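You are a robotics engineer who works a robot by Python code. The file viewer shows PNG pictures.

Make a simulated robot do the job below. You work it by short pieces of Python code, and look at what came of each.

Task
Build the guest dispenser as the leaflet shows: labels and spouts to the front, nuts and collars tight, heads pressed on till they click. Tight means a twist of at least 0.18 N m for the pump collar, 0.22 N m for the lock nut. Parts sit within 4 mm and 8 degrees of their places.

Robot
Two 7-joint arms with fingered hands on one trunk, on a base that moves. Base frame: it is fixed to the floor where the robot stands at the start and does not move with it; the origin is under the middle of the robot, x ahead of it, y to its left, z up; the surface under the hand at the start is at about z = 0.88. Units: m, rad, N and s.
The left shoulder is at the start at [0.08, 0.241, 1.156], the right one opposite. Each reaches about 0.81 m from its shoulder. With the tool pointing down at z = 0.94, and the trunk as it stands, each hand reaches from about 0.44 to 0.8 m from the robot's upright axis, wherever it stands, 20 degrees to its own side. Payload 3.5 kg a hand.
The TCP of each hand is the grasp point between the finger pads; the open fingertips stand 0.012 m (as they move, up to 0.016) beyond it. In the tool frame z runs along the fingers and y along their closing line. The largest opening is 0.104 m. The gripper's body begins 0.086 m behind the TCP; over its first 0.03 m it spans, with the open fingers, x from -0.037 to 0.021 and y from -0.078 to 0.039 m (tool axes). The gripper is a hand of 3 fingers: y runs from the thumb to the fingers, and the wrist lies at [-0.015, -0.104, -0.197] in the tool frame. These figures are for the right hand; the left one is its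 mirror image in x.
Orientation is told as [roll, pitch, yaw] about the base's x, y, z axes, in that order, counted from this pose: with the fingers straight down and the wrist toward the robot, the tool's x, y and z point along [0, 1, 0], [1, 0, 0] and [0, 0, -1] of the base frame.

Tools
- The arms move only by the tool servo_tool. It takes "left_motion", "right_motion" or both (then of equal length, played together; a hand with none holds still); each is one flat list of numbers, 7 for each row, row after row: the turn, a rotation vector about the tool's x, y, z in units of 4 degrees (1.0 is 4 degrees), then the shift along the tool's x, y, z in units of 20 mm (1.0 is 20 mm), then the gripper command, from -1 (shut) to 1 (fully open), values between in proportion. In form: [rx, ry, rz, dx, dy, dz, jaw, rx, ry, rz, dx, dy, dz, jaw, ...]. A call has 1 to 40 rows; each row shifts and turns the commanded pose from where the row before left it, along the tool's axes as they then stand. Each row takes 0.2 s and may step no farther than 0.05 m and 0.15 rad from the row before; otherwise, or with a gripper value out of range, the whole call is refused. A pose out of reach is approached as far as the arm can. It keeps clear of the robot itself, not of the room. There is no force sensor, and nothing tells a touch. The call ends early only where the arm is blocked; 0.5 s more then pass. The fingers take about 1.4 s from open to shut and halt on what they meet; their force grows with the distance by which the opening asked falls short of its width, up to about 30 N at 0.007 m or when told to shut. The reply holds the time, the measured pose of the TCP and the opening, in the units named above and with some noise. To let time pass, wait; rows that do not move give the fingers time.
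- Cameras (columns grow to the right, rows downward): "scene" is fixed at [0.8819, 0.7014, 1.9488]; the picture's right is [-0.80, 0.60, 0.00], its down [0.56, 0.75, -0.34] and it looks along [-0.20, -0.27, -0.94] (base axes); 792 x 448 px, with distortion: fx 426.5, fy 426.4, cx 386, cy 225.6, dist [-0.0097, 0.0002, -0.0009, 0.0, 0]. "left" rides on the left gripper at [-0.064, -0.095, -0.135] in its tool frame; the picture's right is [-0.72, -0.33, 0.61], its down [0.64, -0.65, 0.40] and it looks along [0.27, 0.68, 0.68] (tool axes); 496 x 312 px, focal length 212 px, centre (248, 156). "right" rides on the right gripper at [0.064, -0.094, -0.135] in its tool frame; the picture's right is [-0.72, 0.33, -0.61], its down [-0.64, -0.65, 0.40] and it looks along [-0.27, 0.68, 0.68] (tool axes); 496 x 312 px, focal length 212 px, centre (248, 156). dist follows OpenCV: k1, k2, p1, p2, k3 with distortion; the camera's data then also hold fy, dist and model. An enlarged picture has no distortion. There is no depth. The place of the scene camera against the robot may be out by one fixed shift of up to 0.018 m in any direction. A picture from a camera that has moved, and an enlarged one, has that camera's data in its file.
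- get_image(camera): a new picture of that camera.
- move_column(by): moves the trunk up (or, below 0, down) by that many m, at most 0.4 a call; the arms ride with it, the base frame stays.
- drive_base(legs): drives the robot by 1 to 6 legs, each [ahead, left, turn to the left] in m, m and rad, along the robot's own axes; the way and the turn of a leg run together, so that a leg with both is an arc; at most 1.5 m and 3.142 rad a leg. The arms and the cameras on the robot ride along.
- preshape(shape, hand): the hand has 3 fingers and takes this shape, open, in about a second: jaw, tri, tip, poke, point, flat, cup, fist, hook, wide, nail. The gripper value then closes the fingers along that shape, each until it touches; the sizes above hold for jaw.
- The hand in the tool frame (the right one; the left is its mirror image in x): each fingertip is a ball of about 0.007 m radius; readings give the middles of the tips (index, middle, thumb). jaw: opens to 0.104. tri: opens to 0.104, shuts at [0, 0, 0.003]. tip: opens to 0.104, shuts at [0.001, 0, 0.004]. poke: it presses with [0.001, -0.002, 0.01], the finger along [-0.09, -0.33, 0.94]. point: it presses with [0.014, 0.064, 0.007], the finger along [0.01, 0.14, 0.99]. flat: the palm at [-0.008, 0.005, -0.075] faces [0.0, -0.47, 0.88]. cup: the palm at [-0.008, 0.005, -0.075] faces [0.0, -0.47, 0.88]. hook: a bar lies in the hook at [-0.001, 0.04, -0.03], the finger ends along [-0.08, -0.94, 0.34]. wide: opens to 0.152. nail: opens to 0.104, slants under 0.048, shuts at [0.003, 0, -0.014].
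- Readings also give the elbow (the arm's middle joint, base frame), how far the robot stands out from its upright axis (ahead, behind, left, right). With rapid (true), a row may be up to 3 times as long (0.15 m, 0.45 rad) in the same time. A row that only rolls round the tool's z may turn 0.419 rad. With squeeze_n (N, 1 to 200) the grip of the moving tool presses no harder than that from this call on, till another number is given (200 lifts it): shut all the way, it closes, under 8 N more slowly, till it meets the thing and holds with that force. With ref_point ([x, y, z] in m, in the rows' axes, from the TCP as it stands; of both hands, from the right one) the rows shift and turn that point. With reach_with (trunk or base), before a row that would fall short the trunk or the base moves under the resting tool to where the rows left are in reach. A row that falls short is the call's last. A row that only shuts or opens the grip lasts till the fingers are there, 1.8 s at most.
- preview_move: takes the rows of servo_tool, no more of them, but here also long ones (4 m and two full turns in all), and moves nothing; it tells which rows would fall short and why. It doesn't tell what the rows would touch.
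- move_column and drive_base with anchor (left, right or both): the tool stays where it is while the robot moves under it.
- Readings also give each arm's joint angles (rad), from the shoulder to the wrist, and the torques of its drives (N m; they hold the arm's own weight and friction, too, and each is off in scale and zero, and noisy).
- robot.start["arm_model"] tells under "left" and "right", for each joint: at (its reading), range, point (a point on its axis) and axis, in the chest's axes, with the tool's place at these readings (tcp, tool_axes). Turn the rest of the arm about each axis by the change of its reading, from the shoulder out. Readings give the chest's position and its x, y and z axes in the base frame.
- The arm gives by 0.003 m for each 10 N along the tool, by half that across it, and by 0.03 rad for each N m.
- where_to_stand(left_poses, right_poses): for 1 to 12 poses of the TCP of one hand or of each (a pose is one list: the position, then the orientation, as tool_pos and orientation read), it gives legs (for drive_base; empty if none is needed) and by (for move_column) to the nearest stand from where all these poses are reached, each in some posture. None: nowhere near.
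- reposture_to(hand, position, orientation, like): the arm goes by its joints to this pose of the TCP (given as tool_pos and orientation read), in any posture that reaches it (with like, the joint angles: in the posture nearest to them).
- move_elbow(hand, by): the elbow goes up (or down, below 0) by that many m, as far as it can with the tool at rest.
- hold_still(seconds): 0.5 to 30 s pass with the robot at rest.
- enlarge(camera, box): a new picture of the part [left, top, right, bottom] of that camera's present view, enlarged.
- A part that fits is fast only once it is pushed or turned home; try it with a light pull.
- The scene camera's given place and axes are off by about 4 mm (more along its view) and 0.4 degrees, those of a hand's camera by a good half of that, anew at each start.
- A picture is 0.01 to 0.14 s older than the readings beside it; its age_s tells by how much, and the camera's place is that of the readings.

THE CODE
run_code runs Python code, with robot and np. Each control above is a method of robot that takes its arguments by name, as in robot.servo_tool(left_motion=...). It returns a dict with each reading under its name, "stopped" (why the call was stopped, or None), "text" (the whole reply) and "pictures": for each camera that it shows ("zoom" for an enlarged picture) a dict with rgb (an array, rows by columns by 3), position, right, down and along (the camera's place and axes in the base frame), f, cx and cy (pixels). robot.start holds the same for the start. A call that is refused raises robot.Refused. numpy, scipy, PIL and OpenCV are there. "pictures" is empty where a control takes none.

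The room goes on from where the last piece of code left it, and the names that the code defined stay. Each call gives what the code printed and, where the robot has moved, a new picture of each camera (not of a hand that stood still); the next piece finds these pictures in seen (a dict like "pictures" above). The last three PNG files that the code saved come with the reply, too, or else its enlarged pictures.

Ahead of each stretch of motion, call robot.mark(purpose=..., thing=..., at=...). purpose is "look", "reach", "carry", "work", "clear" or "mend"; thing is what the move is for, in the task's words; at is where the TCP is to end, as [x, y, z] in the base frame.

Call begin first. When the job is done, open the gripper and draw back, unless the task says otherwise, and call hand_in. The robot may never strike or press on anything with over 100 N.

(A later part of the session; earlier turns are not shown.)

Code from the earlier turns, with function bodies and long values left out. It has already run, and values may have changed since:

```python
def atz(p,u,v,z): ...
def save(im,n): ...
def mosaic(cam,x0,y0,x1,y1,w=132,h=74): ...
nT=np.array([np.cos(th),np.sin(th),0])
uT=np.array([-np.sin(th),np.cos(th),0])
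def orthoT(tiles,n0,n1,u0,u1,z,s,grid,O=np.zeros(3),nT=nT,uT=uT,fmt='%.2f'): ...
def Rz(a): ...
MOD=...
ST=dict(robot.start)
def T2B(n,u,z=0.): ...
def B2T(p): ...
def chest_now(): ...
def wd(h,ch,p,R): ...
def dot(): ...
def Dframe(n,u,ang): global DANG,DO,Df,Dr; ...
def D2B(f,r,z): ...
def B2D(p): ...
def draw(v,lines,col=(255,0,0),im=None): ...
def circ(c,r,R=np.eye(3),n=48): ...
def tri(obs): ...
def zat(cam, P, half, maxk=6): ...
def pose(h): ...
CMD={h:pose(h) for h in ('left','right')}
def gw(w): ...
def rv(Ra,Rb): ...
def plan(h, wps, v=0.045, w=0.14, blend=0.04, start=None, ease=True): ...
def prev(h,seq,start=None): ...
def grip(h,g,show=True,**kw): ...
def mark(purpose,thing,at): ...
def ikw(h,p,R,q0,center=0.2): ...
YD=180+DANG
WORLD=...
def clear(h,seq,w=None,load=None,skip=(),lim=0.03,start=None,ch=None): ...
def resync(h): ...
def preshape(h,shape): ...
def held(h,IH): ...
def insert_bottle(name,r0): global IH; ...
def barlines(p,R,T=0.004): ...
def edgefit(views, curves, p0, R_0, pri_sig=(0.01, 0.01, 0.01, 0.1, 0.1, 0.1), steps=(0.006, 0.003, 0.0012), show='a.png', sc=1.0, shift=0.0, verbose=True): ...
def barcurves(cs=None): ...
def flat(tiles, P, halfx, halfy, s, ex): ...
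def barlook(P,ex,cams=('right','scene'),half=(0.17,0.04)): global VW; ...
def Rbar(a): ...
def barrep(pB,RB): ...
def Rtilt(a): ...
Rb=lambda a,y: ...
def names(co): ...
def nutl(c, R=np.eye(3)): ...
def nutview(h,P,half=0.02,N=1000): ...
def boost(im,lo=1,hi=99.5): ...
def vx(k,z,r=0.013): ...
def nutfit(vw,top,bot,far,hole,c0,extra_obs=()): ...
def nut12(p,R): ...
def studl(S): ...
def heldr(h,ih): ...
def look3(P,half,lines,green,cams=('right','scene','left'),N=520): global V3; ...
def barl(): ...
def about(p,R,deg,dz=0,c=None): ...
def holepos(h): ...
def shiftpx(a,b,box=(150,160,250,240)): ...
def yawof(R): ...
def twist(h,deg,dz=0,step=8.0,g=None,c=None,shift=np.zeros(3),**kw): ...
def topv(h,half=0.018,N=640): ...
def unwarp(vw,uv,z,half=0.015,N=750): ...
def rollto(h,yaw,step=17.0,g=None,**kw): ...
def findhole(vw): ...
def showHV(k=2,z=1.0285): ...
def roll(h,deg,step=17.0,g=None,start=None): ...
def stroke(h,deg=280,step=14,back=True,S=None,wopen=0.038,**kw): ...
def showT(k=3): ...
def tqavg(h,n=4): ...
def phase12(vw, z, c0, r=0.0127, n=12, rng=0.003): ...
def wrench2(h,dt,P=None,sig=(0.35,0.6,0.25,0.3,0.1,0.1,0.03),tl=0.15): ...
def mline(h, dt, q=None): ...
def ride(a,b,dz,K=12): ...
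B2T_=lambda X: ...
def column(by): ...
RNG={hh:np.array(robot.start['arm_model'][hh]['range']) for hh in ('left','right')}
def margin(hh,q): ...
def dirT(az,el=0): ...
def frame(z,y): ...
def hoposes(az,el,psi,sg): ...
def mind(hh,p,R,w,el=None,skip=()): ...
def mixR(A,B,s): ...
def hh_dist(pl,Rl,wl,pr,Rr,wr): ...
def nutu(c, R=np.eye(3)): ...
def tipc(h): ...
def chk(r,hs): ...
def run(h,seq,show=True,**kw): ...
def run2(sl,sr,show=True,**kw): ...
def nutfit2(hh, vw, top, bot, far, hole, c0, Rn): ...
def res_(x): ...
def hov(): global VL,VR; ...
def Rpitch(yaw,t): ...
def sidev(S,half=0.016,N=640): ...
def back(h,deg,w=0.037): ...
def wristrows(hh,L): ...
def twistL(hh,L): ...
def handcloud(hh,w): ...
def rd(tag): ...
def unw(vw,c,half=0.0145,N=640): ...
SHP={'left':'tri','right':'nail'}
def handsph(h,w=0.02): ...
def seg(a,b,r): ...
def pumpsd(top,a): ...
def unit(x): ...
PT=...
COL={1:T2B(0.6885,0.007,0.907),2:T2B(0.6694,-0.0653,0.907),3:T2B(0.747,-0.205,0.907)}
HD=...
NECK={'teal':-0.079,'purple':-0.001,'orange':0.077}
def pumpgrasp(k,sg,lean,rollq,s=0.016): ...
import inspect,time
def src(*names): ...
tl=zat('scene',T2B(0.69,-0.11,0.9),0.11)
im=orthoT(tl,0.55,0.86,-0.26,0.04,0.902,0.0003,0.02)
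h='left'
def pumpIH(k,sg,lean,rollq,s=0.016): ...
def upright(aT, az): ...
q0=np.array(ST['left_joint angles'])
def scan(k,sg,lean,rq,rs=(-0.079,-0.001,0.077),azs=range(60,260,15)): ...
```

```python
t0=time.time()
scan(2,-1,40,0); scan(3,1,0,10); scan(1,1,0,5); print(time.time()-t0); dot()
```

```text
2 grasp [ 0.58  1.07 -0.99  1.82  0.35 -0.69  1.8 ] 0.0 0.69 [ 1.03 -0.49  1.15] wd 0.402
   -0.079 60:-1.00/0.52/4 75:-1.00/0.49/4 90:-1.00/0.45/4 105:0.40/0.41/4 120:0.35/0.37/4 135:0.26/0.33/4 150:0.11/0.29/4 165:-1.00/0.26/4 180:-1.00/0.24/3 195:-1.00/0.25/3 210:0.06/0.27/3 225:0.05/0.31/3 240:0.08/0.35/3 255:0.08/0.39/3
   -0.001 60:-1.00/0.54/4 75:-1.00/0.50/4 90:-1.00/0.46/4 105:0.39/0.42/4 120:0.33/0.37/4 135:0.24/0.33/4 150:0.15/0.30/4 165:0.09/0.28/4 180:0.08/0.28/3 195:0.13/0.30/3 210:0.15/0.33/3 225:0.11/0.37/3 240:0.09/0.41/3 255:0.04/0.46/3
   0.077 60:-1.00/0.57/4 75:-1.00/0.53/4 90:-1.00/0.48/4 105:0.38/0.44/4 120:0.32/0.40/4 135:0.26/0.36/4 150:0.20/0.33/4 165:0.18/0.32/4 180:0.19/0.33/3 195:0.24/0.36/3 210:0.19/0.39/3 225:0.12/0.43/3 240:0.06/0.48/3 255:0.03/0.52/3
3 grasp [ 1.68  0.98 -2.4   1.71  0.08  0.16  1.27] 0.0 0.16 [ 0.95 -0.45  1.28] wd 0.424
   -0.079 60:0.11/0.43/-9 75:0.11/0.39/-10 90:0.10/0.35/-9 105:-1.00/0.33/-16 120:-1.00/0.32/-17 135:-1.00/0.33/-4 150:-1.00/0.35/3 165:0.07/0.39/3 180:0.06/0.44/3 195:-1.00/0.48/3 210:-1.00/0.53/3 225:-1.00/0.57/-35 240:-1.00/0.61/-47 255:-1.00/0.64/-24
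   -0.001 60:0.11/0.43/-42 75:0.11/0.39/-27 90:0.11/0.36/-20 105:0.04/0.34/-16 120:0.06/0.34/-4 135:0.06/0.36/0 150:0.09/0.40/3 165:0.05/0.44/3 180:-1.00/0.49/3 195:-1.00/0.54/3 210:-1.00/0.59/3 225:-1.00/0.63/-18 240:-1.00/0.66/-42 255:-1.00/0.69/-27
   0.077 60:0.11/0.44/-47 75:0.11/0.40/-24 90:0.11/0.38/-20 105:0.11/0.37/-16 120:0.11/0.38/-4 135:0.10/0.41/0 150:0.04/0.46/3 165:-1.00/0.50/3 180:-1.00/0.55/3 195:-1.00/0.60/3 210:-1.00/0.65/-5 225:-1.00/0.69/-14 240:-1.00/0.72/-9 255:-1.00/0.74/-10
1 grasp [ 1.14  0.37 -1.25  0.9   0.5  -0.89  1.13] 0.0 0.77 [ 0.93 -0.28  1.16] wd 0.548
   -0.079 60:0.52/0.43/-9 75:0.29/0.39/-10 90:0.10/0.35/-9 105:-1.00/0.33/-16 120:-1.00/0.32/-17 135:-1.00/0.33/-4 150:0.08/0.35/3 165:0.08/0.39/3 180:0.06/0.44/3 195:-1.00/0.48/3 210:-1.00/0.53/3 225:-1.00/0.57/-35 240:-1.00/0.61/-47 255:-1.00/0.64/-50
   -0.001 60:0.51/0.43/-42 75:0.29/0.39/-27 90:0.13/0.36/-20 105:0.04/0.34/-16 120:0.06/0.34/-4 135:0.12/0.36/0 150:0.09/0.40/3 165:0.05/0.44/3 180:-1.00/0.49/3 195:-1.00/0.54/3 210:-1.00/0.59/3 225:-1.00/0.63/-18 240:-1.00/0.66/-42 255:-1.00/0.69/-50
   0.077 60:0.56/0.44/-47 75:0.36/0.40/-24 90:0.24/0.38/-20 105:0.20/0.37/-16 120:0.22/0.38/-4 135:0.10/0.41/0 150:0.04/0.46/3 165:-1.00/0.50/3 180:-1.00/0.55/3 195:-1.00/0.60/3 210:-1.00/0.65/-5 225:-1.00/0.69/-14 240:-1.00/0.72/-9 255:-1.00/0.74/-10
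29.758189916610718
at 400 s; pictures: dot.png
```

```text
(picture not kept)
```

```python
def scan(k,sg,lean,rq,rs=(-0.079,-0.001,0.077),azs=range(60,260,15),qs=None):
    p,R,tT,aT=pumpIH(k,sg,lean,rq); qg,e,el=ikw(h,p,R,q0 if qs is None else qs); print(k,sg,lean,rq,'grasp',qg.round(2),np.round(e,4),margin(h,qg).min().round(2),el.round(2),'wd',wd(h,chest_now(),p,R).round(3))
    for r in rs:
        out=[]
        for az in azs:
            Ri=upright(aT,az); ms=[]; q=qg.copy()
            pl=p+[0,0,0.10]; ph=D2B(0,r,1.0245+0.165)-Ri@tT; pe=D2B(0,r,1.052)-Ri@tT
            for pp,RR in [(pl,R)]+[(pl+(ph-pl)*s,mixR(R,Ri,s)) for s in np.linspace(0.25,1,4)]+[(ph+(pe-ph)*s,Ri) for s in (0.5,1)]:
                q,e,el=ikw(h,pp,RR,q); m=margin(h,q); ms.append((m.min() if np.max(e)<0.003 else -1,m.argmin()+1))
            out.append('%d:%.2f(j%d)/%.2f/%d/r%d'%(az,*min(ms),wd(h,chest_now(),pe,Ri),mind(h,pe,Ri,0.014,el,skip=('P1','P2','P3'))[0]*1000,np.degrees(np.linalg.norm(rv(R,Ri)))))
        print('  ',r,' '.join(out))
scan(3,1,0,10,azs=range(-30,70,15),qs=np.array([1.14,0.37,-1.25,0.9,0.5,-0.89,1.13])); scan(1,1,35,0,azs=range(30,200,20)); scan(2,-1,45,0,azs=range(90,135,10)); dot()
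```

```text
3 1 0 10 grasp [ 0.75  1.08 -1.13  1.71  1.67 -0.55 -0.7 ] 0.0 0.8 [ 1.01 -0.49  1.17] wd 0.424
   -0.079 -30:-1.00(j5)/0.66/3/r101 -15:-1.00(j5)/0.63/3/r95 0:-1.00(j5)/0.60/3/r91 15:0.09(j6)/0.57/3/r88 30:0.38(j6)/0.53/-5/r88 45:0.61(j4)/0.48/-14/r89 60:0.52(j4)/0.43/-9/r93
   -0.001 -30:-1.00(j5)/0.68/3/r101 -15:-1.00(j5)/0.65/3/r95 0:-1.00(j5)/0.61/3/r91 15:0.19(j6)/0.57/3/r88 30:0.51(j6)/0.53/3/r88 45:0.61(j4)/0.48/-19/r89 60:0.51(j4)/0.43/-42/r93
   0.077 -30:-1.00(j5)/0.71/3/r101 -15:-1.00(j5)/0.67/3/r95 0:-1.00(j4)/0.63/3/r91 15:-1.00(j6)/0.59/-3/r88 30:0.54(j2)/0.54/-28/r88 45:0.61(j4)/0.49/-36/r89 60:0.56(j4)/0.44/-47/r93
1 1 35 0 grasp [ 1.35 -0.   -1.92  0.46  0.85 -1.17  1.  ] 0.0364 0.4 [ 0.94 -0.16  1.19] wd 0.615
   -0.079 30:-1.00(j4)/0.46/3/r100 50:-1.00(j4)/0.39/3/r92 70:-1.00(j4)/0.33/3/r87 90:-1.00(j4)/0.28/3/r86 110:-1.00(j4)/0.25/3/r88 130:-1.00(j4)/0.25/3/r93 150:-1.00(j4)/0.29/3/r101 170:-1.00(j4)/0.35/3/r112 190:-1.00(j1)/0.42/3/r124
   -0.001 30:-1.00(j4)/0.46/3/r100 50:-1.00(j4)/0.39/3/r92 70:-1.00(j4)/0.33/3/r87 90:-1.00(j4)/0.29/3/r86 110:-1.00(j4)/0.28/3/r88 130:-1.00(j4)/0.30/3/r93 150:-1.00(j4)/0.35/3/r101 170:-1.00(j2)/0.42/3/r112 190:-1.00(j3)/0.48/3/r124
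   0.077 30:-1.00(j4)/0.48/3/r100 50:-1.00(j4)/0.41/3/r92 70:-1.00(j4)/0.35/3/r87 90:-1.00(j4)/0.32/3/r86 110:-1.00(j4)/0.32/3/r88 130:-1.00(j4)/0.36/3/r93 150:-1.00(j4)/0.42/3/r101 170:-1.00(j2)/0.48/3/r112 190:-1.00(j2)/0.55/3/r124
2 -1 45 0 grasp [ 0.49  1.07 -0.9   1.8   0.32 -0.58  1.83] 0.0 0.71 [ 1.04 -0.5   1.15] wd 0.406
   -0.079 90:-1.00(j5)/0.45/4/r171 100:-1.00(j3)/0.43/4/r179 110:0.44(j4)/0.40/4/r173 120:0.40(j3)/0.37/4/r165 130:0.36(j4)/0.34/4/r158
   -0.001 90:-1.00(j5)/0.46/4/r171 100:-1.00(j5)/0.44/4/r179 110:0.42(j4)/0.41/4/r173 120:0.40(j4)/0.38/4/r165 130:0.34(j4)/0.35/4/r158
   0.077 90:-1.00(j5)/0.49/4/r171 100:-1.00(j5)/0.46/4/r179 110:0.41(j4)/0.43/4/r173 120:0.39(j4)/0.40/4/r165 130:0.33(j4)/0.38/4/r158
at 400 s; pictures: dot.png
```

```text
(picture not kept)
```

```python
print(B2T(chest_now()[0]+chest_now()[1]@MOD[h]['pt'][1]))
for lean,rq in ((5,10),(12,15),(18,15)):
    scan(1,1,lean,rq,rs=(-0.079,0.077),azs=(20,30,45,60,75,90,150))
dot()
```

```text
[ 1.20110858 -0.28496431  1.28901024]
1 1 5 10 grasp [ 1.11  0.34 -1.25  0.94  0.31 -0.96  1.22] 0.0 0.74 [ 0.93 -0.27  1.15] wd 0.544
   -0.079 20:0.25(j6)/0.55/2/r111 30:0.42(j6)/0.52/-3/r105 45:0.66(j6)/0.47/-10/r98 60:0.50(j4)/0.42/-8/r92 75:0.27(j4)/0.38/-10/r88 90:0.07(j4)/0.34/-8/r86 150:0.08(j4)/0.34/3/r97
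   0.077 20:0.43(j6)/0.56/-11/r111 30:0.58(j2)/0.53/-20/r105 45:0.65(j2)/0.48/-26/r98 60:0.54(j4)/0.43/-42/r92 75:0.34(j4)/0.39/-13/r88 90:0.21(j4)/0.37/-15/r86 150:0.09(j2)/0.45/3/r97
1 1 12 15 grasp [ 1.09  0.28 -1.26  0.92  0.13 -1.06  1.27] 0.0 0.68 [ 0.94 -0.25  1.14] wd 0.546
   -0.079 20:0.31(j6)/0.53/3/r114 30:0.48(j6)/0.50/-1/r108 45:0.70(j6)/0.46/-5/r100 60:0.46(j4)/0.41/-3/r94 75:0.23(j4)/0.36/-5/r89 90:0.03(j4)/0.32/-5/r86 150:0.05(j4)/0.32/3/r95
   0.077 20:0.50(j6)/0.55/3/r114 30:0.63(j2)/0.52/-5/r108 45:0.70(j6)/0.47/-13/r100 60:0.51(j4)/0.42/-25/r94 75:0.30(j4)/0.38/-3/r89 90:0.18(j4)/0.35/-4/r86 150:0.04(j2)/0.43/3/r95
1 1 18 15 grasp [ 1.12  0.2  -1.3   0.8   0.11 -1.11  1.24] 0.0 0.6 [ 0.94 -0.23  1.15] wd 0.557
   -0.079 20:0.37(j6)/0.52/3/r114 30:0.53(j6)/0.49/2/r108 45:0.65(j6)/0.45/-1/r100 60:0.44(j4)/0.40/2/r94 75:0.21(j4)/0.35/-1/r89 90:-1.00(j4)/0.31/-2/r86 150:0.03(j4)/0.31/3/r95
   0.077 20:0.56(j6)/0.54/3/r114 30:0.65(j6)/0.51/3/r108 45:0.65(j6)/0.46/2/r100 60:0.49(j4)/0.41/-6/r94 75:0.29(j4)/0.37/3/r89 90:0.16(j4)/0.34/3/r86 150:0.03(j2)/0.43/3/r95
at 400 s; pictures: dot.png
```

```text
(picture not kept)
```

```python
WORLD['righthand']=handcloud('right',0.036)
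pg,Rg,tT,aT=pumpIH(2,-1,42,0)
def pumpload(tT,aT):
    return np.array([np.r_[tT+aT*s,r] for s,r in [(0.004,0.004),(0.016,0.007),(0.026,0.012),(0.04,0.007),(0.05,0.007)]+[(s,0.003) for s in np.arange(0.06,0.151,0.01)]])
hov=pg-Rg[:,2]*0.045+[0,0,0.02]
p0,R_0=CMD[h]
SHP[h]='tri'
seqA=plan(h,[(p0+[0,0,0.06],R_0,gw(0.038)),(T2B(0.76,-0.13,1.075),mixR(R_0,Rg,0.65),gw(0.05)),(hov,Rg,gw(0.07))],blend=0.04)
clear(h,seqA,lim=0.04)
SHP[h]='tip'
seqB=plan(h,[(pg,Rg,gw(0.028))],start=(hov,Rg)); clear(h,[(hov,Rg,1)],w=0.104,start=(hov,Rg),lim=0.04); clear(h,seqB,w=0.028,start=(hov,Rg))
Ri=upright(aT,118); ph=D2B(0,0.077,1.0245+0.17)-Ri@tT; pe=D2B(0,0.077,1.052)-Ri@tT
print(np.degrees(rv(Rg,Ri)),np.degrees(Rg@rv(Rg,Ri)))
seqC=plan(h,[(pg+[0,0,0.06],Rg,-1),(T2B(0.74,-0.15,1.12),mixR(Rg,Ri,0.3),-1),(T2B(0.80,-0.03,1.20),mixR(Rg,Ri,0.75),-1),(ph,Ri,-1)],start=(pg,Rg),blend=0.05)
clear(h,seqC,w=0.014,load=pumpload(tT,aT),start=(pg,Rg),skip=('P2',),lim=0.05)
prev(h,seqA[::2]+[seqA[-1]]+[(pg,Rg,0)]+seqC[::2]+[seqC[-1],(pe,Ri,-1)]); dot()
```

```text
clear: {'postR': (12, 1, 'z0.00'), 'bar': (4, 1, 'z0.00'), 'nutR': (5, 1, 'z0.00'), 'orange': (13, 1, 'z-0.01')} wrist dist 0.35..0.43 rows 15
clear: {} wrist dist 0.37..0.37 rows 1
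clear: {'table': (12, 4, 'z0.00'), 'P2': (7, 4, 'z0.00'), 'P3': (5, 4, 'z0.00'), 'C3': (5, 4, 'z0.00')} wrist dist 0.37..0.40 rows 4
[-19.21197875  16.43432544 165.34811068] [ -77.28195187   80.01554121 -124.91676416]
clear: {'table': (3, 1, 'load'), 'postR': (49, 25, 'load'), 'postL': (49, 1, 'z-0.14'), 'bar': (30, 25, 'load'), 'nutR': (44, 25, 'load'), 'nutL': (44, 1, 'z-0.14'), 'P3': (3, 1, 'load'), 'C1': (44, 1, 'load'), 'C2': (27, 1, 'load'), 'C3': (2, 1, 'load'), 'H1': (31, 1, 'load'), 'purple': (38, 21, 'load'), 'orange': (17, 25, 'load')} wrist dist 0.35..0.40 rows 25
25 rows: every row is in reach
left fingertips at the last pose, as now bent (base frame): [[0.797, 0.464, 1.03], [0.787, 0.472, 1.043], [0.76, 0.425, 1.037]]
at 400 s; pictures: scene, dot.png
```

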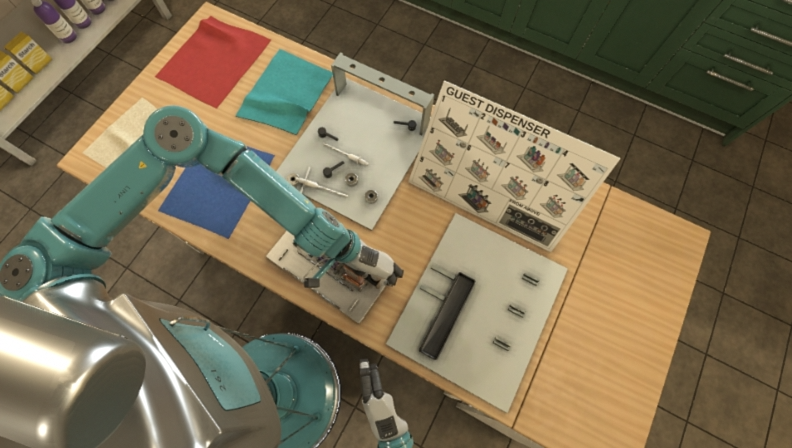

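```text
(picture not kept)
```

```python
SHP[h]='tri'
mark('reach','pump',pg)
run(h,seqA,squeeze_n=12); preshape(h,'tip'); SHP[h]='tip'; resync(h)
def pumplines(top,a,L=0.150):
    e=unit(np.cross(a,[0.1,0.2,1])); e2=np.cross(a,e); out=[np.array([top,top+a*L])]
    for s,r in ((0,0.004),(0.009,0.007),(0.026,0.012),(0.052,0.007),(L,0.00275)):
        t=np.linspace(0,2*np.pi,25)[:,None]; out.append(top+a*s+r*(np.cos(t)*e+np.sin(t)*e2))
    return out
top,tip=PT[2]; a=unit(tip-top)
look3(top+a*0.02,0.035,lambda:pumplines(top,a)+pumplines(PT[3][0],unit(PT[3][1]-PT[3][0])),[],cams=('left','scene'),N=760)
```

```text
t 403.5 left T [ 0.7442 -0.2072  0.9677] D [-0.1079 -0.2305  0.9677] oriT [ -35.    -0.2 -169.1] w 0.0688 | err mm [-1.2  2.4 -0.2] deg [ 0.11  0.29 -0.12] 
   q [1.408, 1.278, -1.897, 1.953, 0.297, -0.569, 2.204] tq [7.64, 3.68, 7.57, 0.31, -0.51, 0.12, -0.06] el [ 1.01 -0.52  1.26] chest z 1.2917 stopped: None
tip [[-0.0004, 0.057, 0.0029], [0.0092, -0.0044, -0.043], [0.0, -0.0596, 0.0015]] 0.0958
tcp vs cam [ 1.4 -1.5 -0. ] [ 0.08 -0.07 -0.13]
at 406 s; pictures: scene, left, a.png
```

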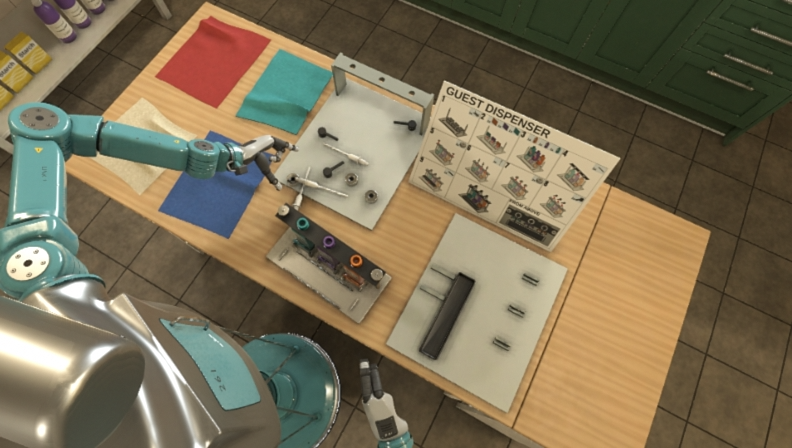

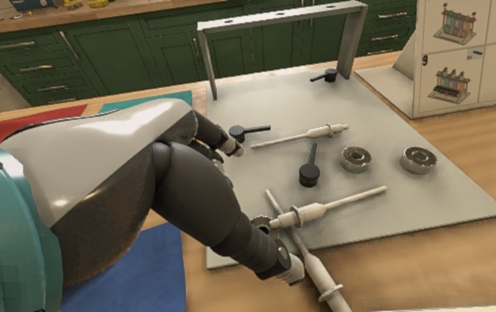

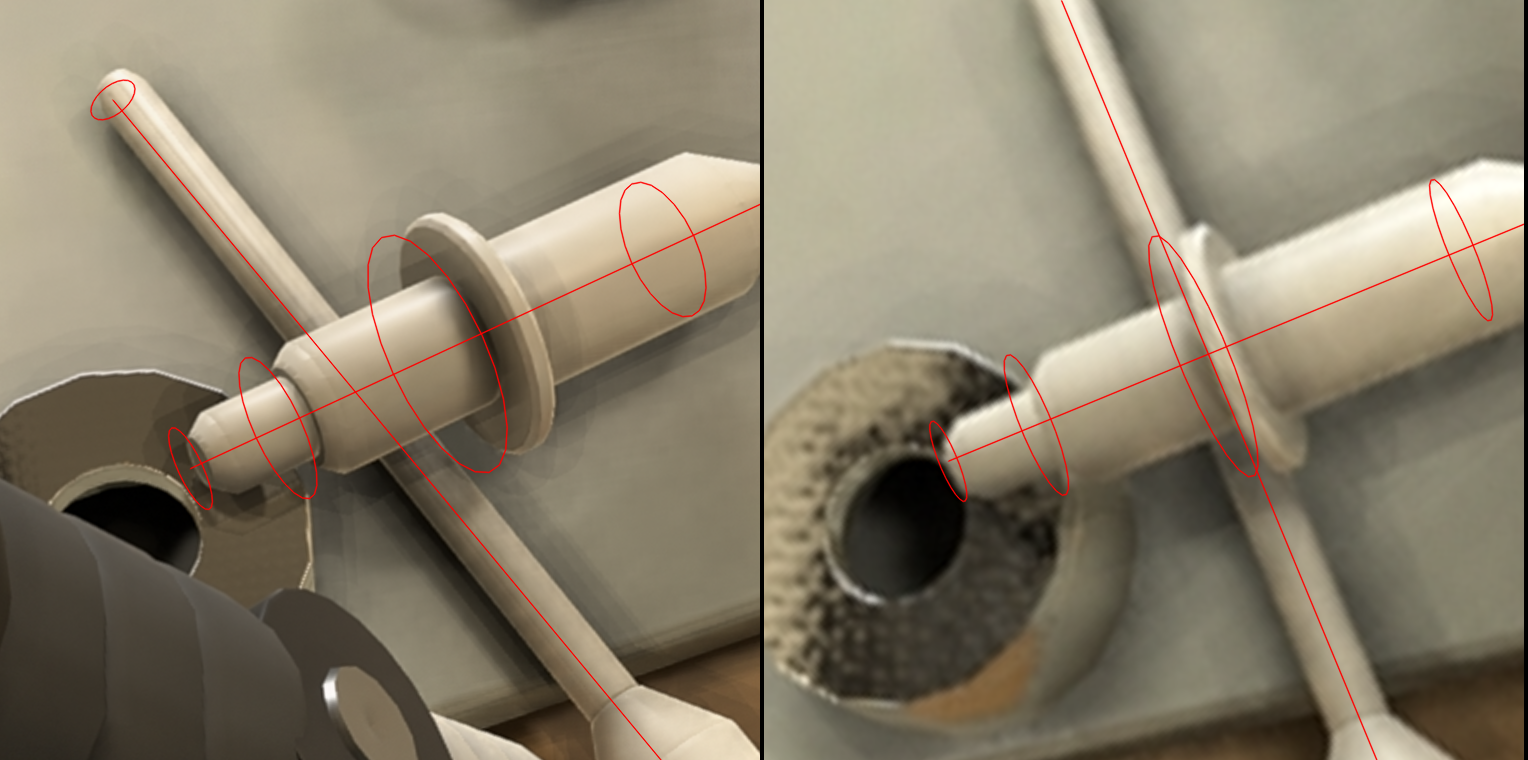

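```python
vl,vs=V3['left'],V3['scene']
for nm,a_,b_ in (('top',(197,460),(182,461)),('fl',(477,334),(479,346))):
    P,e=tri([(vl,*a_),(vs,*b_)]); print(nm,B2T(P).round(4),e)
TLs=zat('scene',D2B(0.02,0,0.97),0.13)
def dlines():
    L=[circ(D2B(-0.001,r,1.0245),rr) for r in NECK.values() for rr in (0.0123,0.00875)]
    L+=[np.array([D2B(f,r,1.011) for f,r in ((-0.021,-0.153),(0.021,-0.153),(0.021,0.153),(-0.021,0.153),(-0.021,-0.153))])]
    return L
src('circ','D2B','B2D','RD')
v=flat(TLs,D2B(0.0,0,1.0245),0.17,0.04,0.00022,Dr); save(draw(v,dlines()),'b.png')
look3(tip,0.02,lambda:pumplines(top,a),[],cams=('left','scene'),N=400)
```

```text
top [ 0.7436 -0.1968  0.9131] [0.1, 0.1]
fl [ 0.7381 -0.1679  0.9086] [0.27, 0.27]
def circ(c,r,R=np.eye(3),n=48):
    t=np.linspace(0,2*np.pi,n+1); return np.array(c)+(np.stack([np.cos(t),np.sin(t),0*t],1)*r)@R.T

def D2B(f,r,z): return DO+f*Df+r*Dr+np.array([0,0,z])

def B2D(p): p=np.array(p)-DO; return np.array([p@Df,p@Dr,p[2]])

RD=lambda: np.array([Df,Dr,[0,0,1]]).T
at 410 s; pictures: b.png, a.png
```

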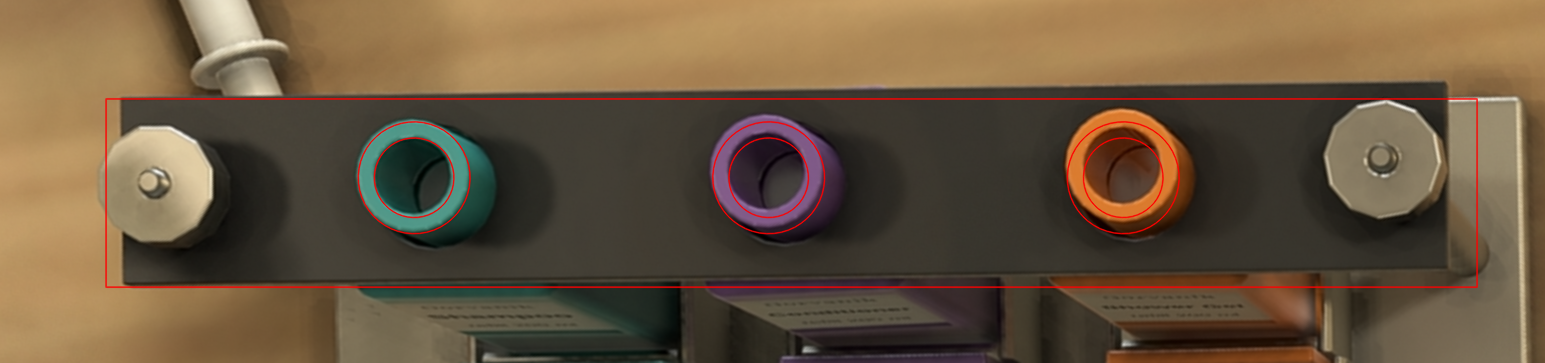

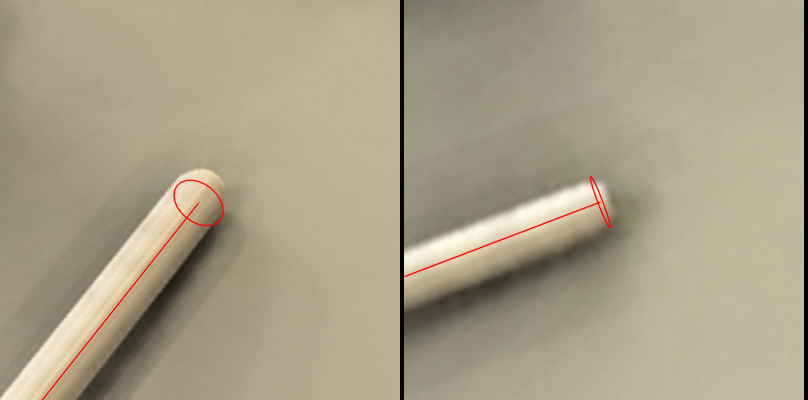

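```python
NK={}
for nm,px in (('teal',(413,174)),('purple',(767,170)),('orange',(1121,165))): NK[nm]=atz(v,*px,1.0245); print(nm,B2D(NK[nm]).round(4))
DO_old,Df_old,Dr_old=DO.copy(),Df.copy(),Dr.copy()
DO=DO-0.0016*Df-0.0002*Dr; Df=Rz(0.7)@Df; Dr=Rz(0.7)@Dr; DANG+=0.7; YD+=0.7
print({k:B2D(x).round(4) for k,x in NK.items()})
PT[2]=(T2B(0.7436,-0.1968,0.9128),T2B(0.7146,-0.0490,0.892))
pg,Rg,tT,aT=pumpIH(2,-1,42,0,s=0.0185)
def pumplines(top,a,L=0.152):
    e=unit(np.cross(a,[0.1,0.2,1])); e2=np.cross(a,e); out=[np.array([top,top+a*L])]
    for s,r in ((0.002,0.0042),(0.012,0.007),(0.0285,0.012),(0.031,0.012),(0.056,0.007),(L-0.001,0.00275)):
        t=np.linspace(0,2*np.pi,25)[:,None]; out.append(top+a*s+r*(np.cos(t)*e+np.sin(t)*e2))
    return out
def pumpload(tT,aT):
    return np.array([np.r_[tT+aT*s,r] for s,r in [(0.004,0.004),(0.018,0.007),(0.03,0.012),(0.04,0.007),(0.054,0.007)]+[(s,0.003) for s in np.arange(0.062,0.153,0.01)]])
seqB=plan(h,[(pg-Rg[:,2]*0.025+[0,0,0.004],Rg,gw(0.045),0.012),(pg,Rg,gw(0.03),0.012)],blend=0.01)
clear(h,seqB); run(h,seqB)
top,tip=PT[2]; a=unit(tip-top)
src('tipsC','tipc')
print(ST['left_fingertips'])
def tipl(h):
    p,R=pose(h); return [circ(p+R@np.array(t),0.007) for t in ST[h+'_fingertips']]
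look3(top+a*0.02,0.035,lambda:pumplines(top,a),tipl(h),cams=('left','scene'),N=760)
```

```text
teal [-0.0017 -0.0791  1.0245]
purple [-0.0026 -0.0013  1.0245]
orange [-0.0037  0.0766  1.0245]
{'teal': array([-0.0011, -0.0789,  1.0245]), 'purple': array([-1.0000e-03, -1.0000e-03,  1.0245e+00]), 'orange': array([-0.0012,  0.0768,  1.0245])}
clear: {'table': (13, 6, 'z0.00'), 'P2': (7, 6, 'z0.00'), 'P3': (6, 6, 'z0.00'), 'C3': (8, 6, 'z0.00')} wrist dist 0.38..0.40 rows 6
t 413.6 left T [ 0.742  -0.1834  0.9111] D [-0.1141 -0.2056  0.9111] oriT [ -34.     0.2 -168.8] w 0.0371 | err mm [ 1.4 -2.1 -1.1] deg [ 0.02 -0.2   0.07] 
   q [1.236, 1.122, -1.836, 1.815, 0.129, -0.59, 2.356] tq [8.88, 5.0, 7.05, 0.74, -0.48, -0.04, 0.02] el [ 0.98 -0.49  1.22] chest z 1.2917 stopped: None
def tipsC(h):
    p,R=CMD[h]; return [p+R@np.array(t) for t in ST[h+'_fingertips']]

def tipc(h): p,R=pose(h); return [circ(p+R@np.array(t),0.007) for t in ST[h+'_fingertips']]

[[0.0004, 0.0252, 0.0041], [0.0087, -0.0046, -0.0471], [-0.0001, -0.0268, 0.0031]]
at 414 s; pictures: scene, left, a.png
```

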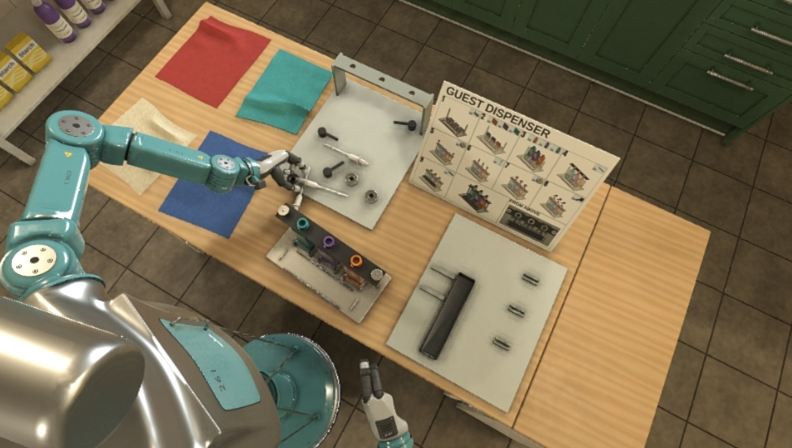

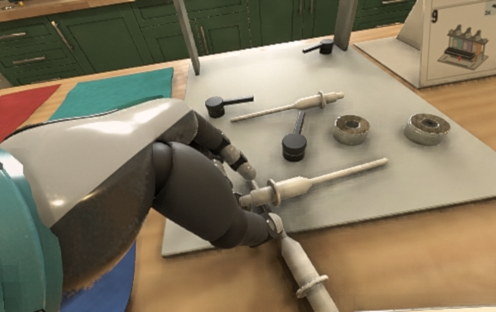

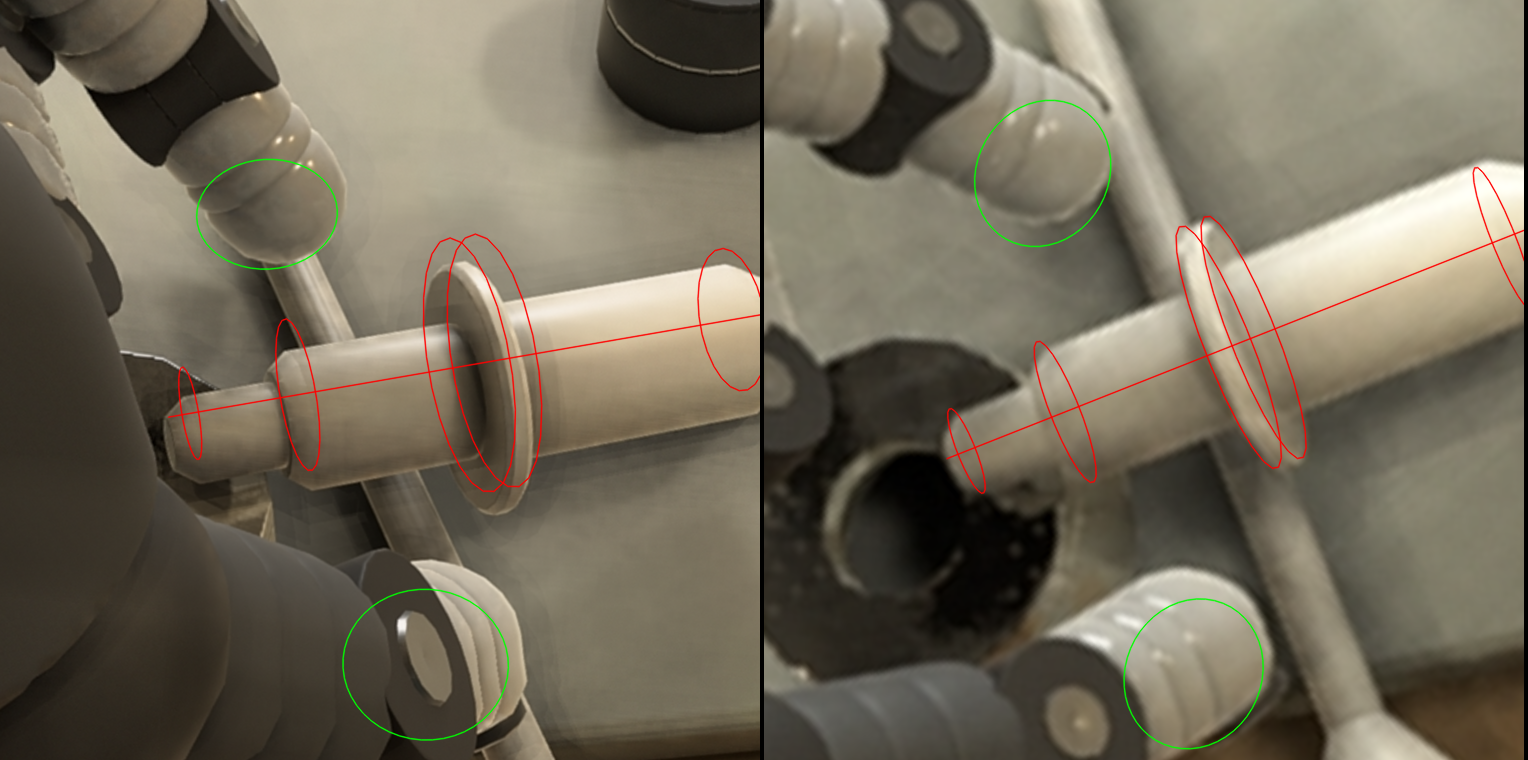

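```python
grip(h,-1,squeeze_n=12)
print(ST['left_fingertips'])
look3(top+a*0.02,0.035,lambda:pumplines(top,a),tipl(h),cams=('left','scene'),N=760)
```

```text
t 415.6 left T [ 0.7419 -0.1837  0.9114] D [-0.1141 -0.206   0.9114] oriT [ -34.     0.2 -168.8] w 0.007 | err mm [ 1.4 -2.4 -0.8] deg [ 0.02 -0.2   0.07] 
   q [1.236, 1.124, -1.836, 1.815, 0.129, -0.592, 2.354] tq [8.93, 4.95, 6.53, 0.74, -0.34, 0.01, -0.05] el [ 0.98 -0.49  1.22] chest z 1.2917 stopped: None
[[-0.002, 0.0078, 0.0046], [0.0088, -0.004, -0.0535], [0.0003, -0.0132, 0.0032]]
at 416 s; pictures: scene, left, a.png
```

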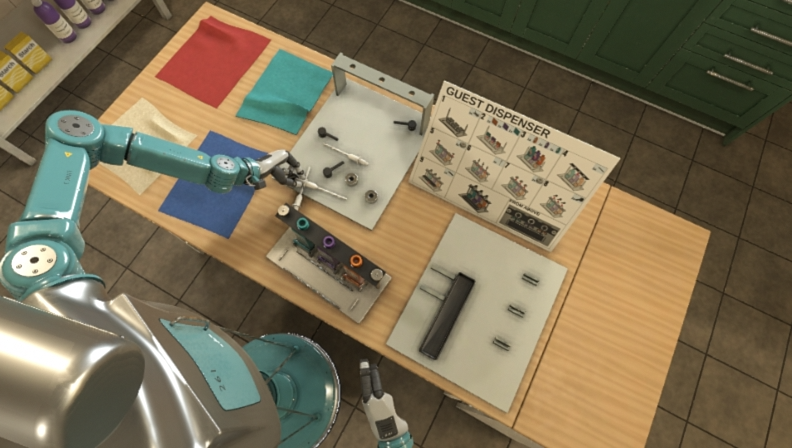

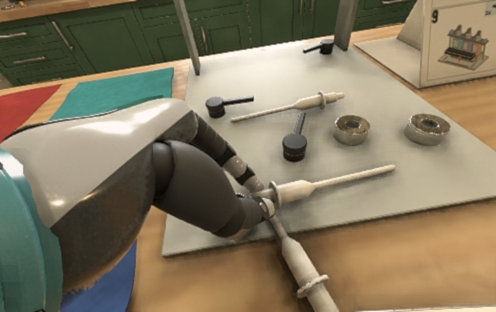

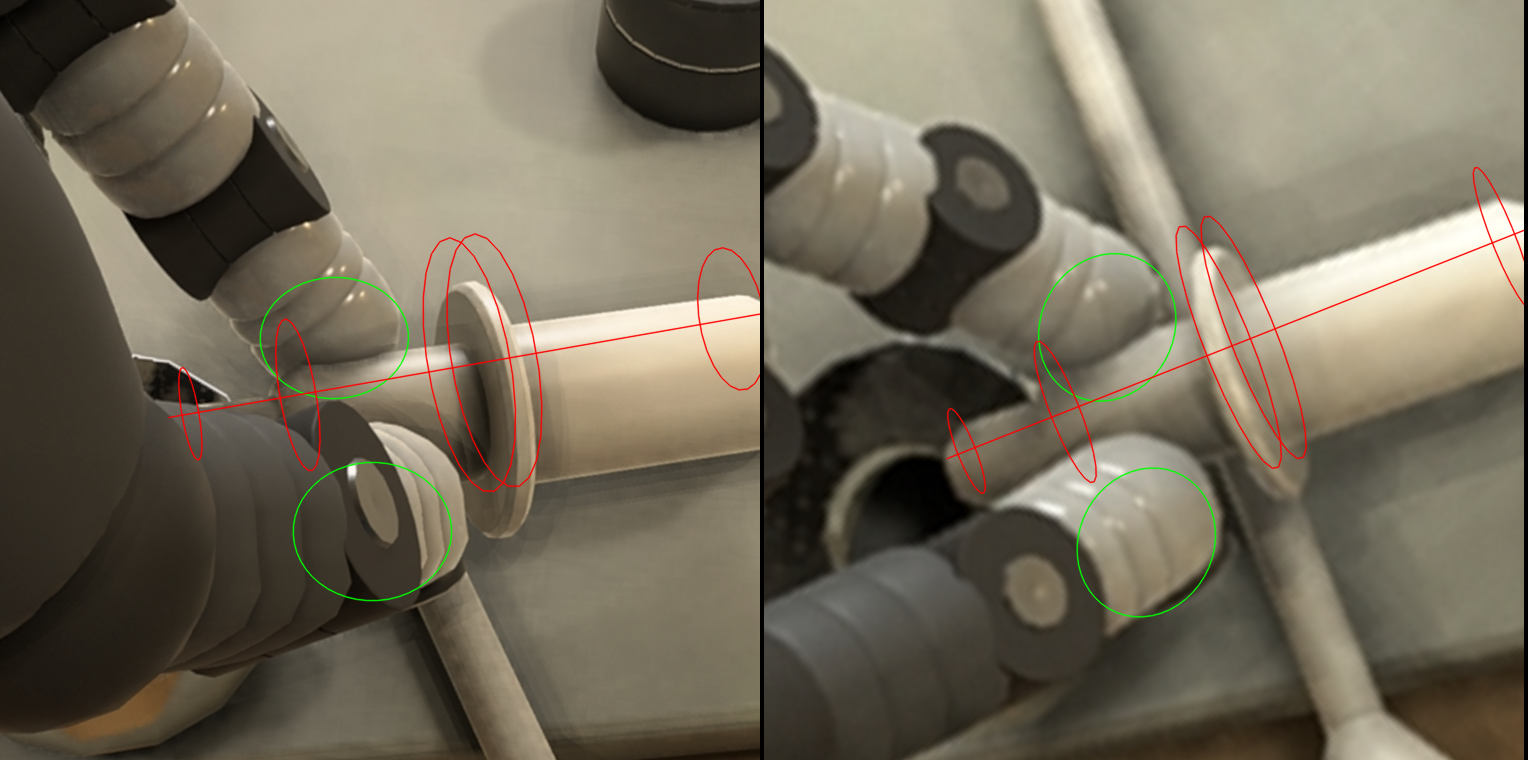

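```python
vl,vs=V3['left'],V3['scene']
for nm,a_,b_ in (('index',(328,318),(329,300)),('thumb',(388,500),(384,508)),('fl',(485,409),(486,372))):
    P,e=tri([(vl,*a_),(vs,*b_)]); print(nm,B2T(P).round(4),e)
mark('carry','pump',D2B(-0.001,0.077,1.044))
p,R=CMD[h]; run(h,plan(h,[(p+[0,0,0.02],R,-1,0.008)]))
print(ST['left_fingertips'])
tp,ax=held(h,(tT,aT))
look3(tp+ax*0.06,0.095,lambda:pumplines(tp,ax),tipl(h),cams=('left','scene'),N=760)
```

```text
index [ 0.7311 -0.1817  0.909 ] [0.43, 0.43]
thumb [ 0.7523 -0.1781  0.9102] [0.35, 0.35]
fl [ 0.7408 -0.1679  0.9062] [0.68, 0.68]
t 416.8 left T [ 0.7417 -0.1835  0.9322] D [-0.1144 -0.2058  0.9322] oriT [ -34.     0.2 -168.8] w 0.0067 | err mm [ 1.1 -2.2  0. ] deg [ 0.02 -0.2   0.07] 
   q [1.311, 1.152, -1.876, 1.864, 0.188, -0.607, 2.32] tq [9.28, 3.01, 7.29, 0.65, -0.39, 0.02, -0.02] el [ 0.99 -0.49  1.23] chest z 1.2929 stopped: None
[[-0.002, 0.0078, 0.0046], [0.0091, -0.0022, -0.0585], [0.0003, -0.0132, 0.0032]]
at 417 s; pictures: scene, left, a.png
```

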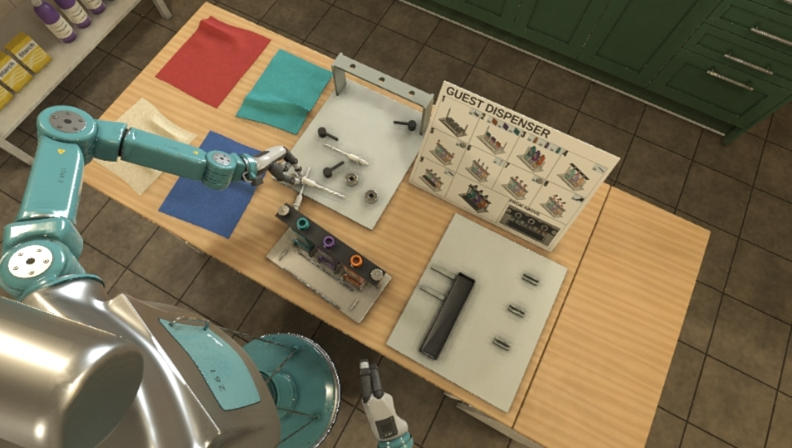

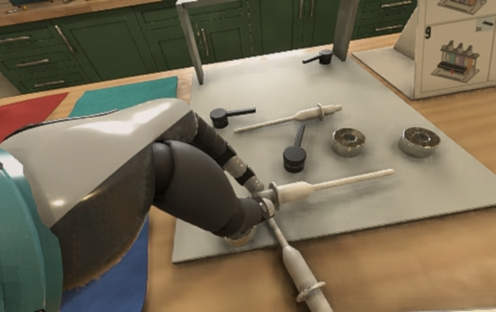

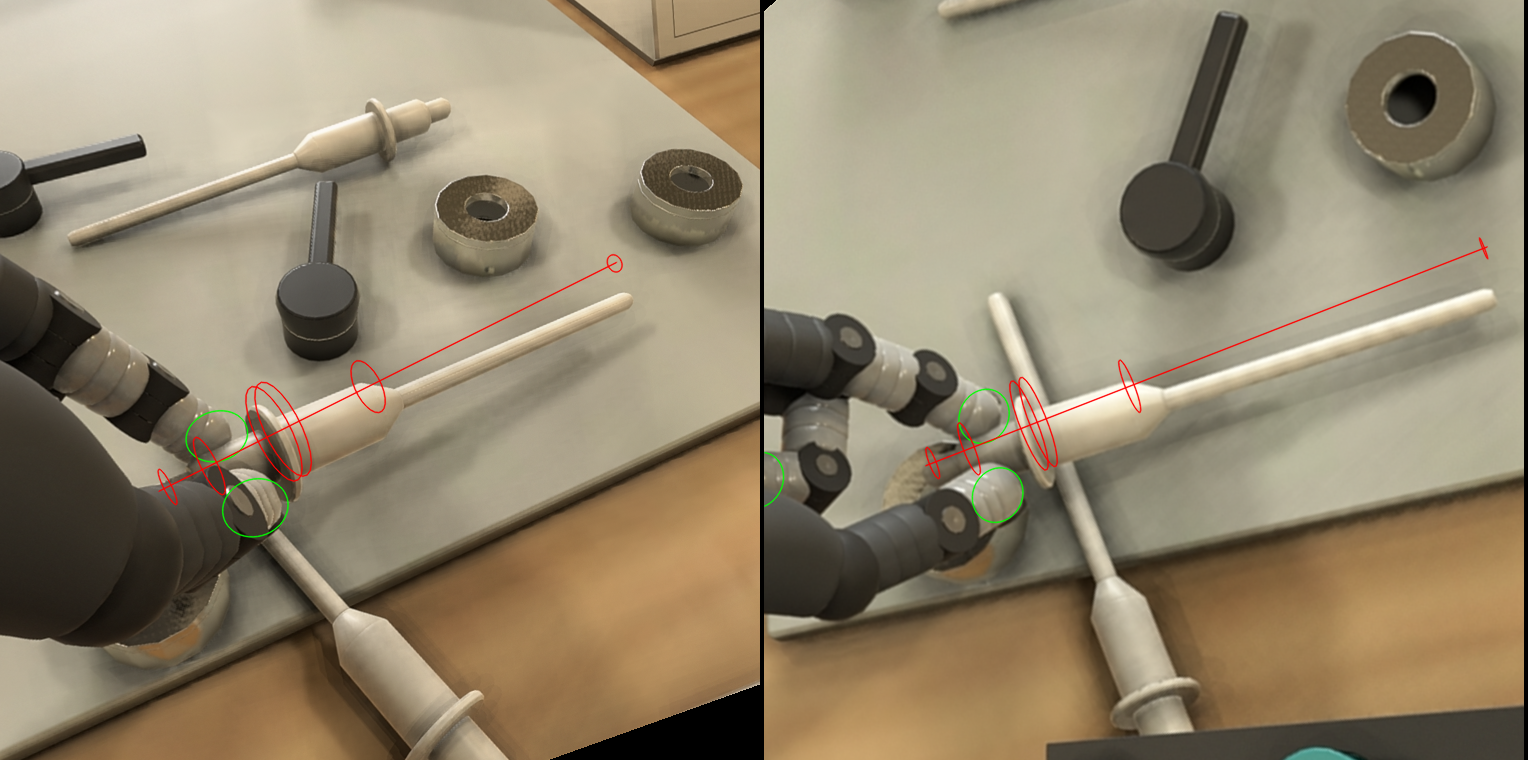

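```python
vl,vs=V3['left'],V3['scene']
Pt,e1=tri([(vl,632,298),(vs,1495-764,296)]); Pf,e2=tri([(vl,274,451),(vs,1034-764,441)]); Pc,e3=tri([(vl,402,398),(vs,1166-764,399)])
print(B2T(Pt).round(4),e1,B2T(Pf).round(4),e2,B2T(Pc).round(4),e3,np.linalg.norm(Pt-Pf))
ax=unit(Pt-Pf); tp=Pf-ax*0.0298
p,R=pose(h); aT_old=aT.copy(); tT,aT=R.T@(tp-p),R.T@ax; print(tT.round(4),aT.round(3),aT_old.round(3))
Ri=upright(aT,118); N_=NK['orange']; ph=N_+[0,0,0.152+0.015]-Ri@tT; pe=N_+[0,0,0.031]-Ri@tT
p,Rg=CMD[h]
seqC=plan(h,[(p+[0,0,0.05],Rg,-1),(T2B(0.74,-0.15,1.12),mixR(Rg,Ri,0.3),-1),(T2B(0.80,-0.03,1.20),mixR(Rg,Ri,0.75),-1),(ph,Ri,-1)],blend=0.05)
clear(h,seqC,w=0.014,load=pumpload(tT,aT),skip=('P2',),lim=0.05)
prev(h,seqC+[(pe,Ri,-1)]); dot()
```

```text
[ 0.726  -0.0502  0.9072] [0.07, 0.07] [ 0.741  -0.1699  0.9255] [0.49, 0.49] [ 0.7371 -0.1347  0.9207] [0.0, 0.0] 0.12195887823470758
[ 0.0144  0.0001 -0.007 ] [-0.734 -0.069  0.676] [-0.743  0.     0.669]
clear: {'table': (18, 1, 'load'), 'postR': (48, 24, 'load'), 'bar': (26, 24, 'load'), 'nutR': (43, 24, 'load'), 'P3': (21, 1, 'load'), 'C1': (46, 1, 'load'), 'C2': (38, 1, 'load'), 'C3': (18, 1, 'load'), 'H1': (37, 1, 'load'), 'purple': (35, 21, 'load'), 'orange': (12, 24, 'load')} wrist dist 0.35..0.39 rows 24
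25 rows: every row is in reach
left fingertips at the last pose, as now bent (base frame): [[0.782, 0.449, 1.037], [0.807, 0.416, 1.086], [0.77, 0.432, 1.037]]
at 417 s; pictures: scene, dot.png
```

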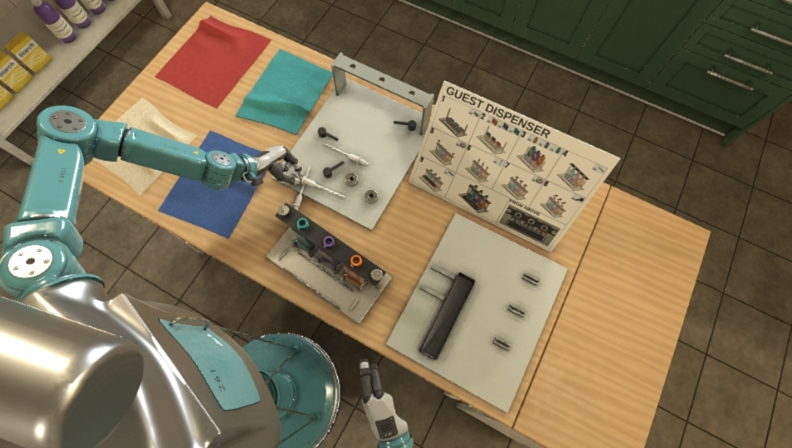

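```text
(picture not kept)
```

```python
run(h,seqC); resync(h)
tp,ax=held(h,(tT,aT))
def necklines(N_): return [circ(N_,0.0123),circ(N_,0.00875),np.array([N_,N_+[0,0,0.17]])]
look3(N_+[0,0,0.075],0.10,lambda:pumplines(tp,ax),necklines(N_),cams=('right','scene','left'),N=520)
```

```text
t 421.9 left T [0.8894 0.078  1.1765] D [1.1000e-03 7.1500e-02 1.1765e+00] oriT [47.1 -4.1 31.8] w 0.0063 | err mm [-1.7 -2.2  0.3] deg [-0.02 -0.27  0.18] 
   q [2.201, 0.583, -2.224, 1.883, 0.017, 0.408, 0.721] tq [11.65, -0.46, 7.49, -1.76, 0.67, -0.13, 0.1] el [ 0.93 -0.35  1.41] chest z 1.2916 stopped: None
tcp vs cam [ 1.5 -0.6  1.4] [ 0.13  0.16 -0.09]
at 422 s; pictures: scene, left, a.png
```

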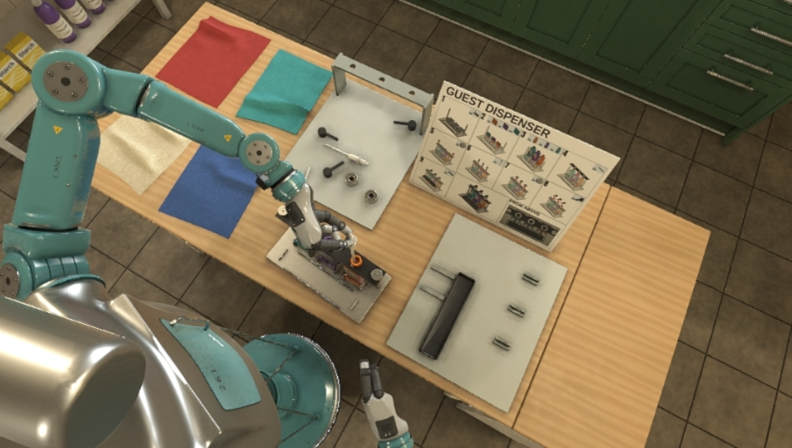

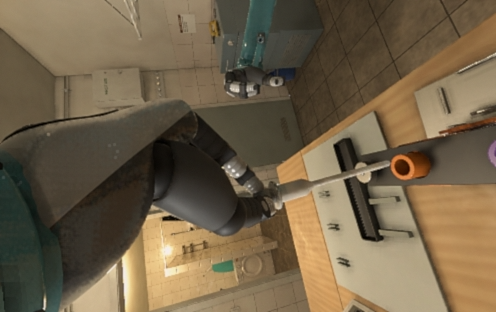

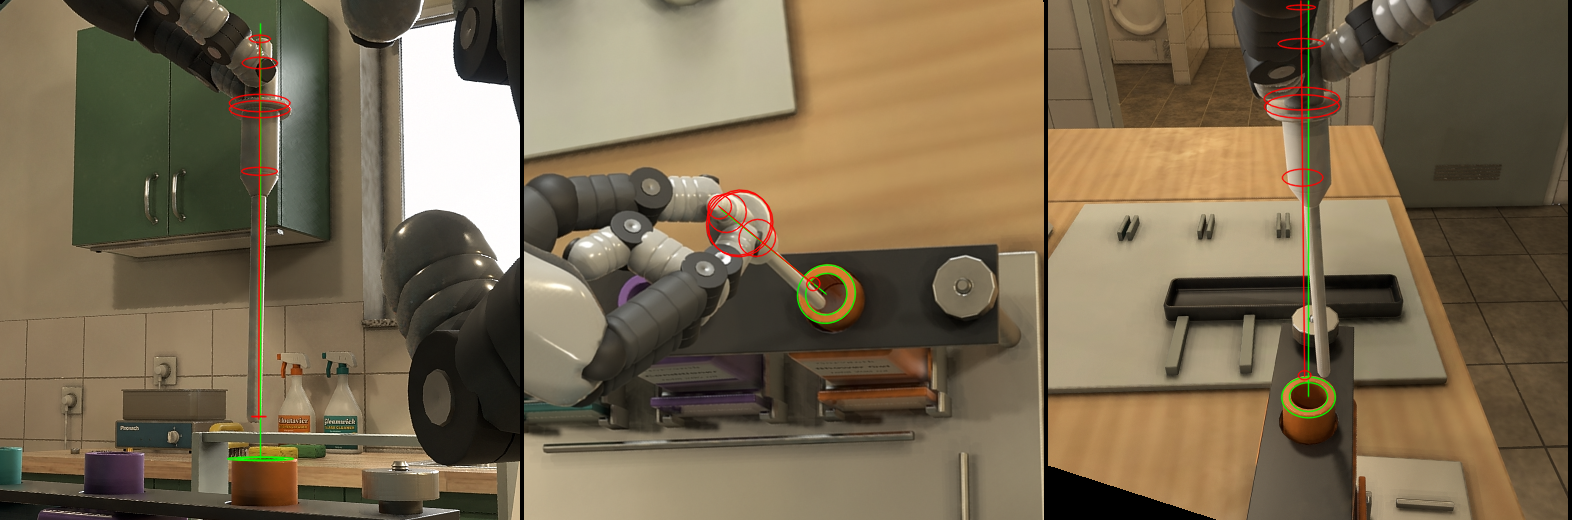

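```python
def t3(**kw):
    N=V3['scene']['rgb'].shape[1]+4; ks=list(V3); P,e=tri([(V3[c],x-N*ks.index(c),y) for c,(x,y) in kw.items()]); print(B2D(P).round(4),e); return P
Pt=t3(right=(255,421),scene=(823,305),left=(1324,377)); Pf=t3(right=(259,108),left=(1305,111)); Pc=t3(right=(259,196),left=(1311,201)); Pn=t3(right=(264,460),scene=(826,294),left=(1309,397))
ax=unit(Pt-Pf); print(np.degrees(np.arcsin([ax@Df,ax@Dr])),np.linalg.norm(Pt-Pf))
tp=Pf-ax*0.0298
look3(Pt-[0,0,0.008],0.025,lambda:pumplines(tp,ax),necklines(N_),cams=('right','scene','left'),N=520)
```

```text
[0.0056 0.0784 1.0375] [1.37, 0.3, 1.26]
[-0.0019  0.0755  1.1591] [0.98, 0.98]
[-1.0000e-04  7.7300e-02  1.1245e+00] [0.18, 0.18]
[-0.0012  0.0774  1.0238] [1.01, 0.63, 0.57]
[3.54645309 1.35184271] 0.12187549054278937
at 422 s; pictures: a.png
```

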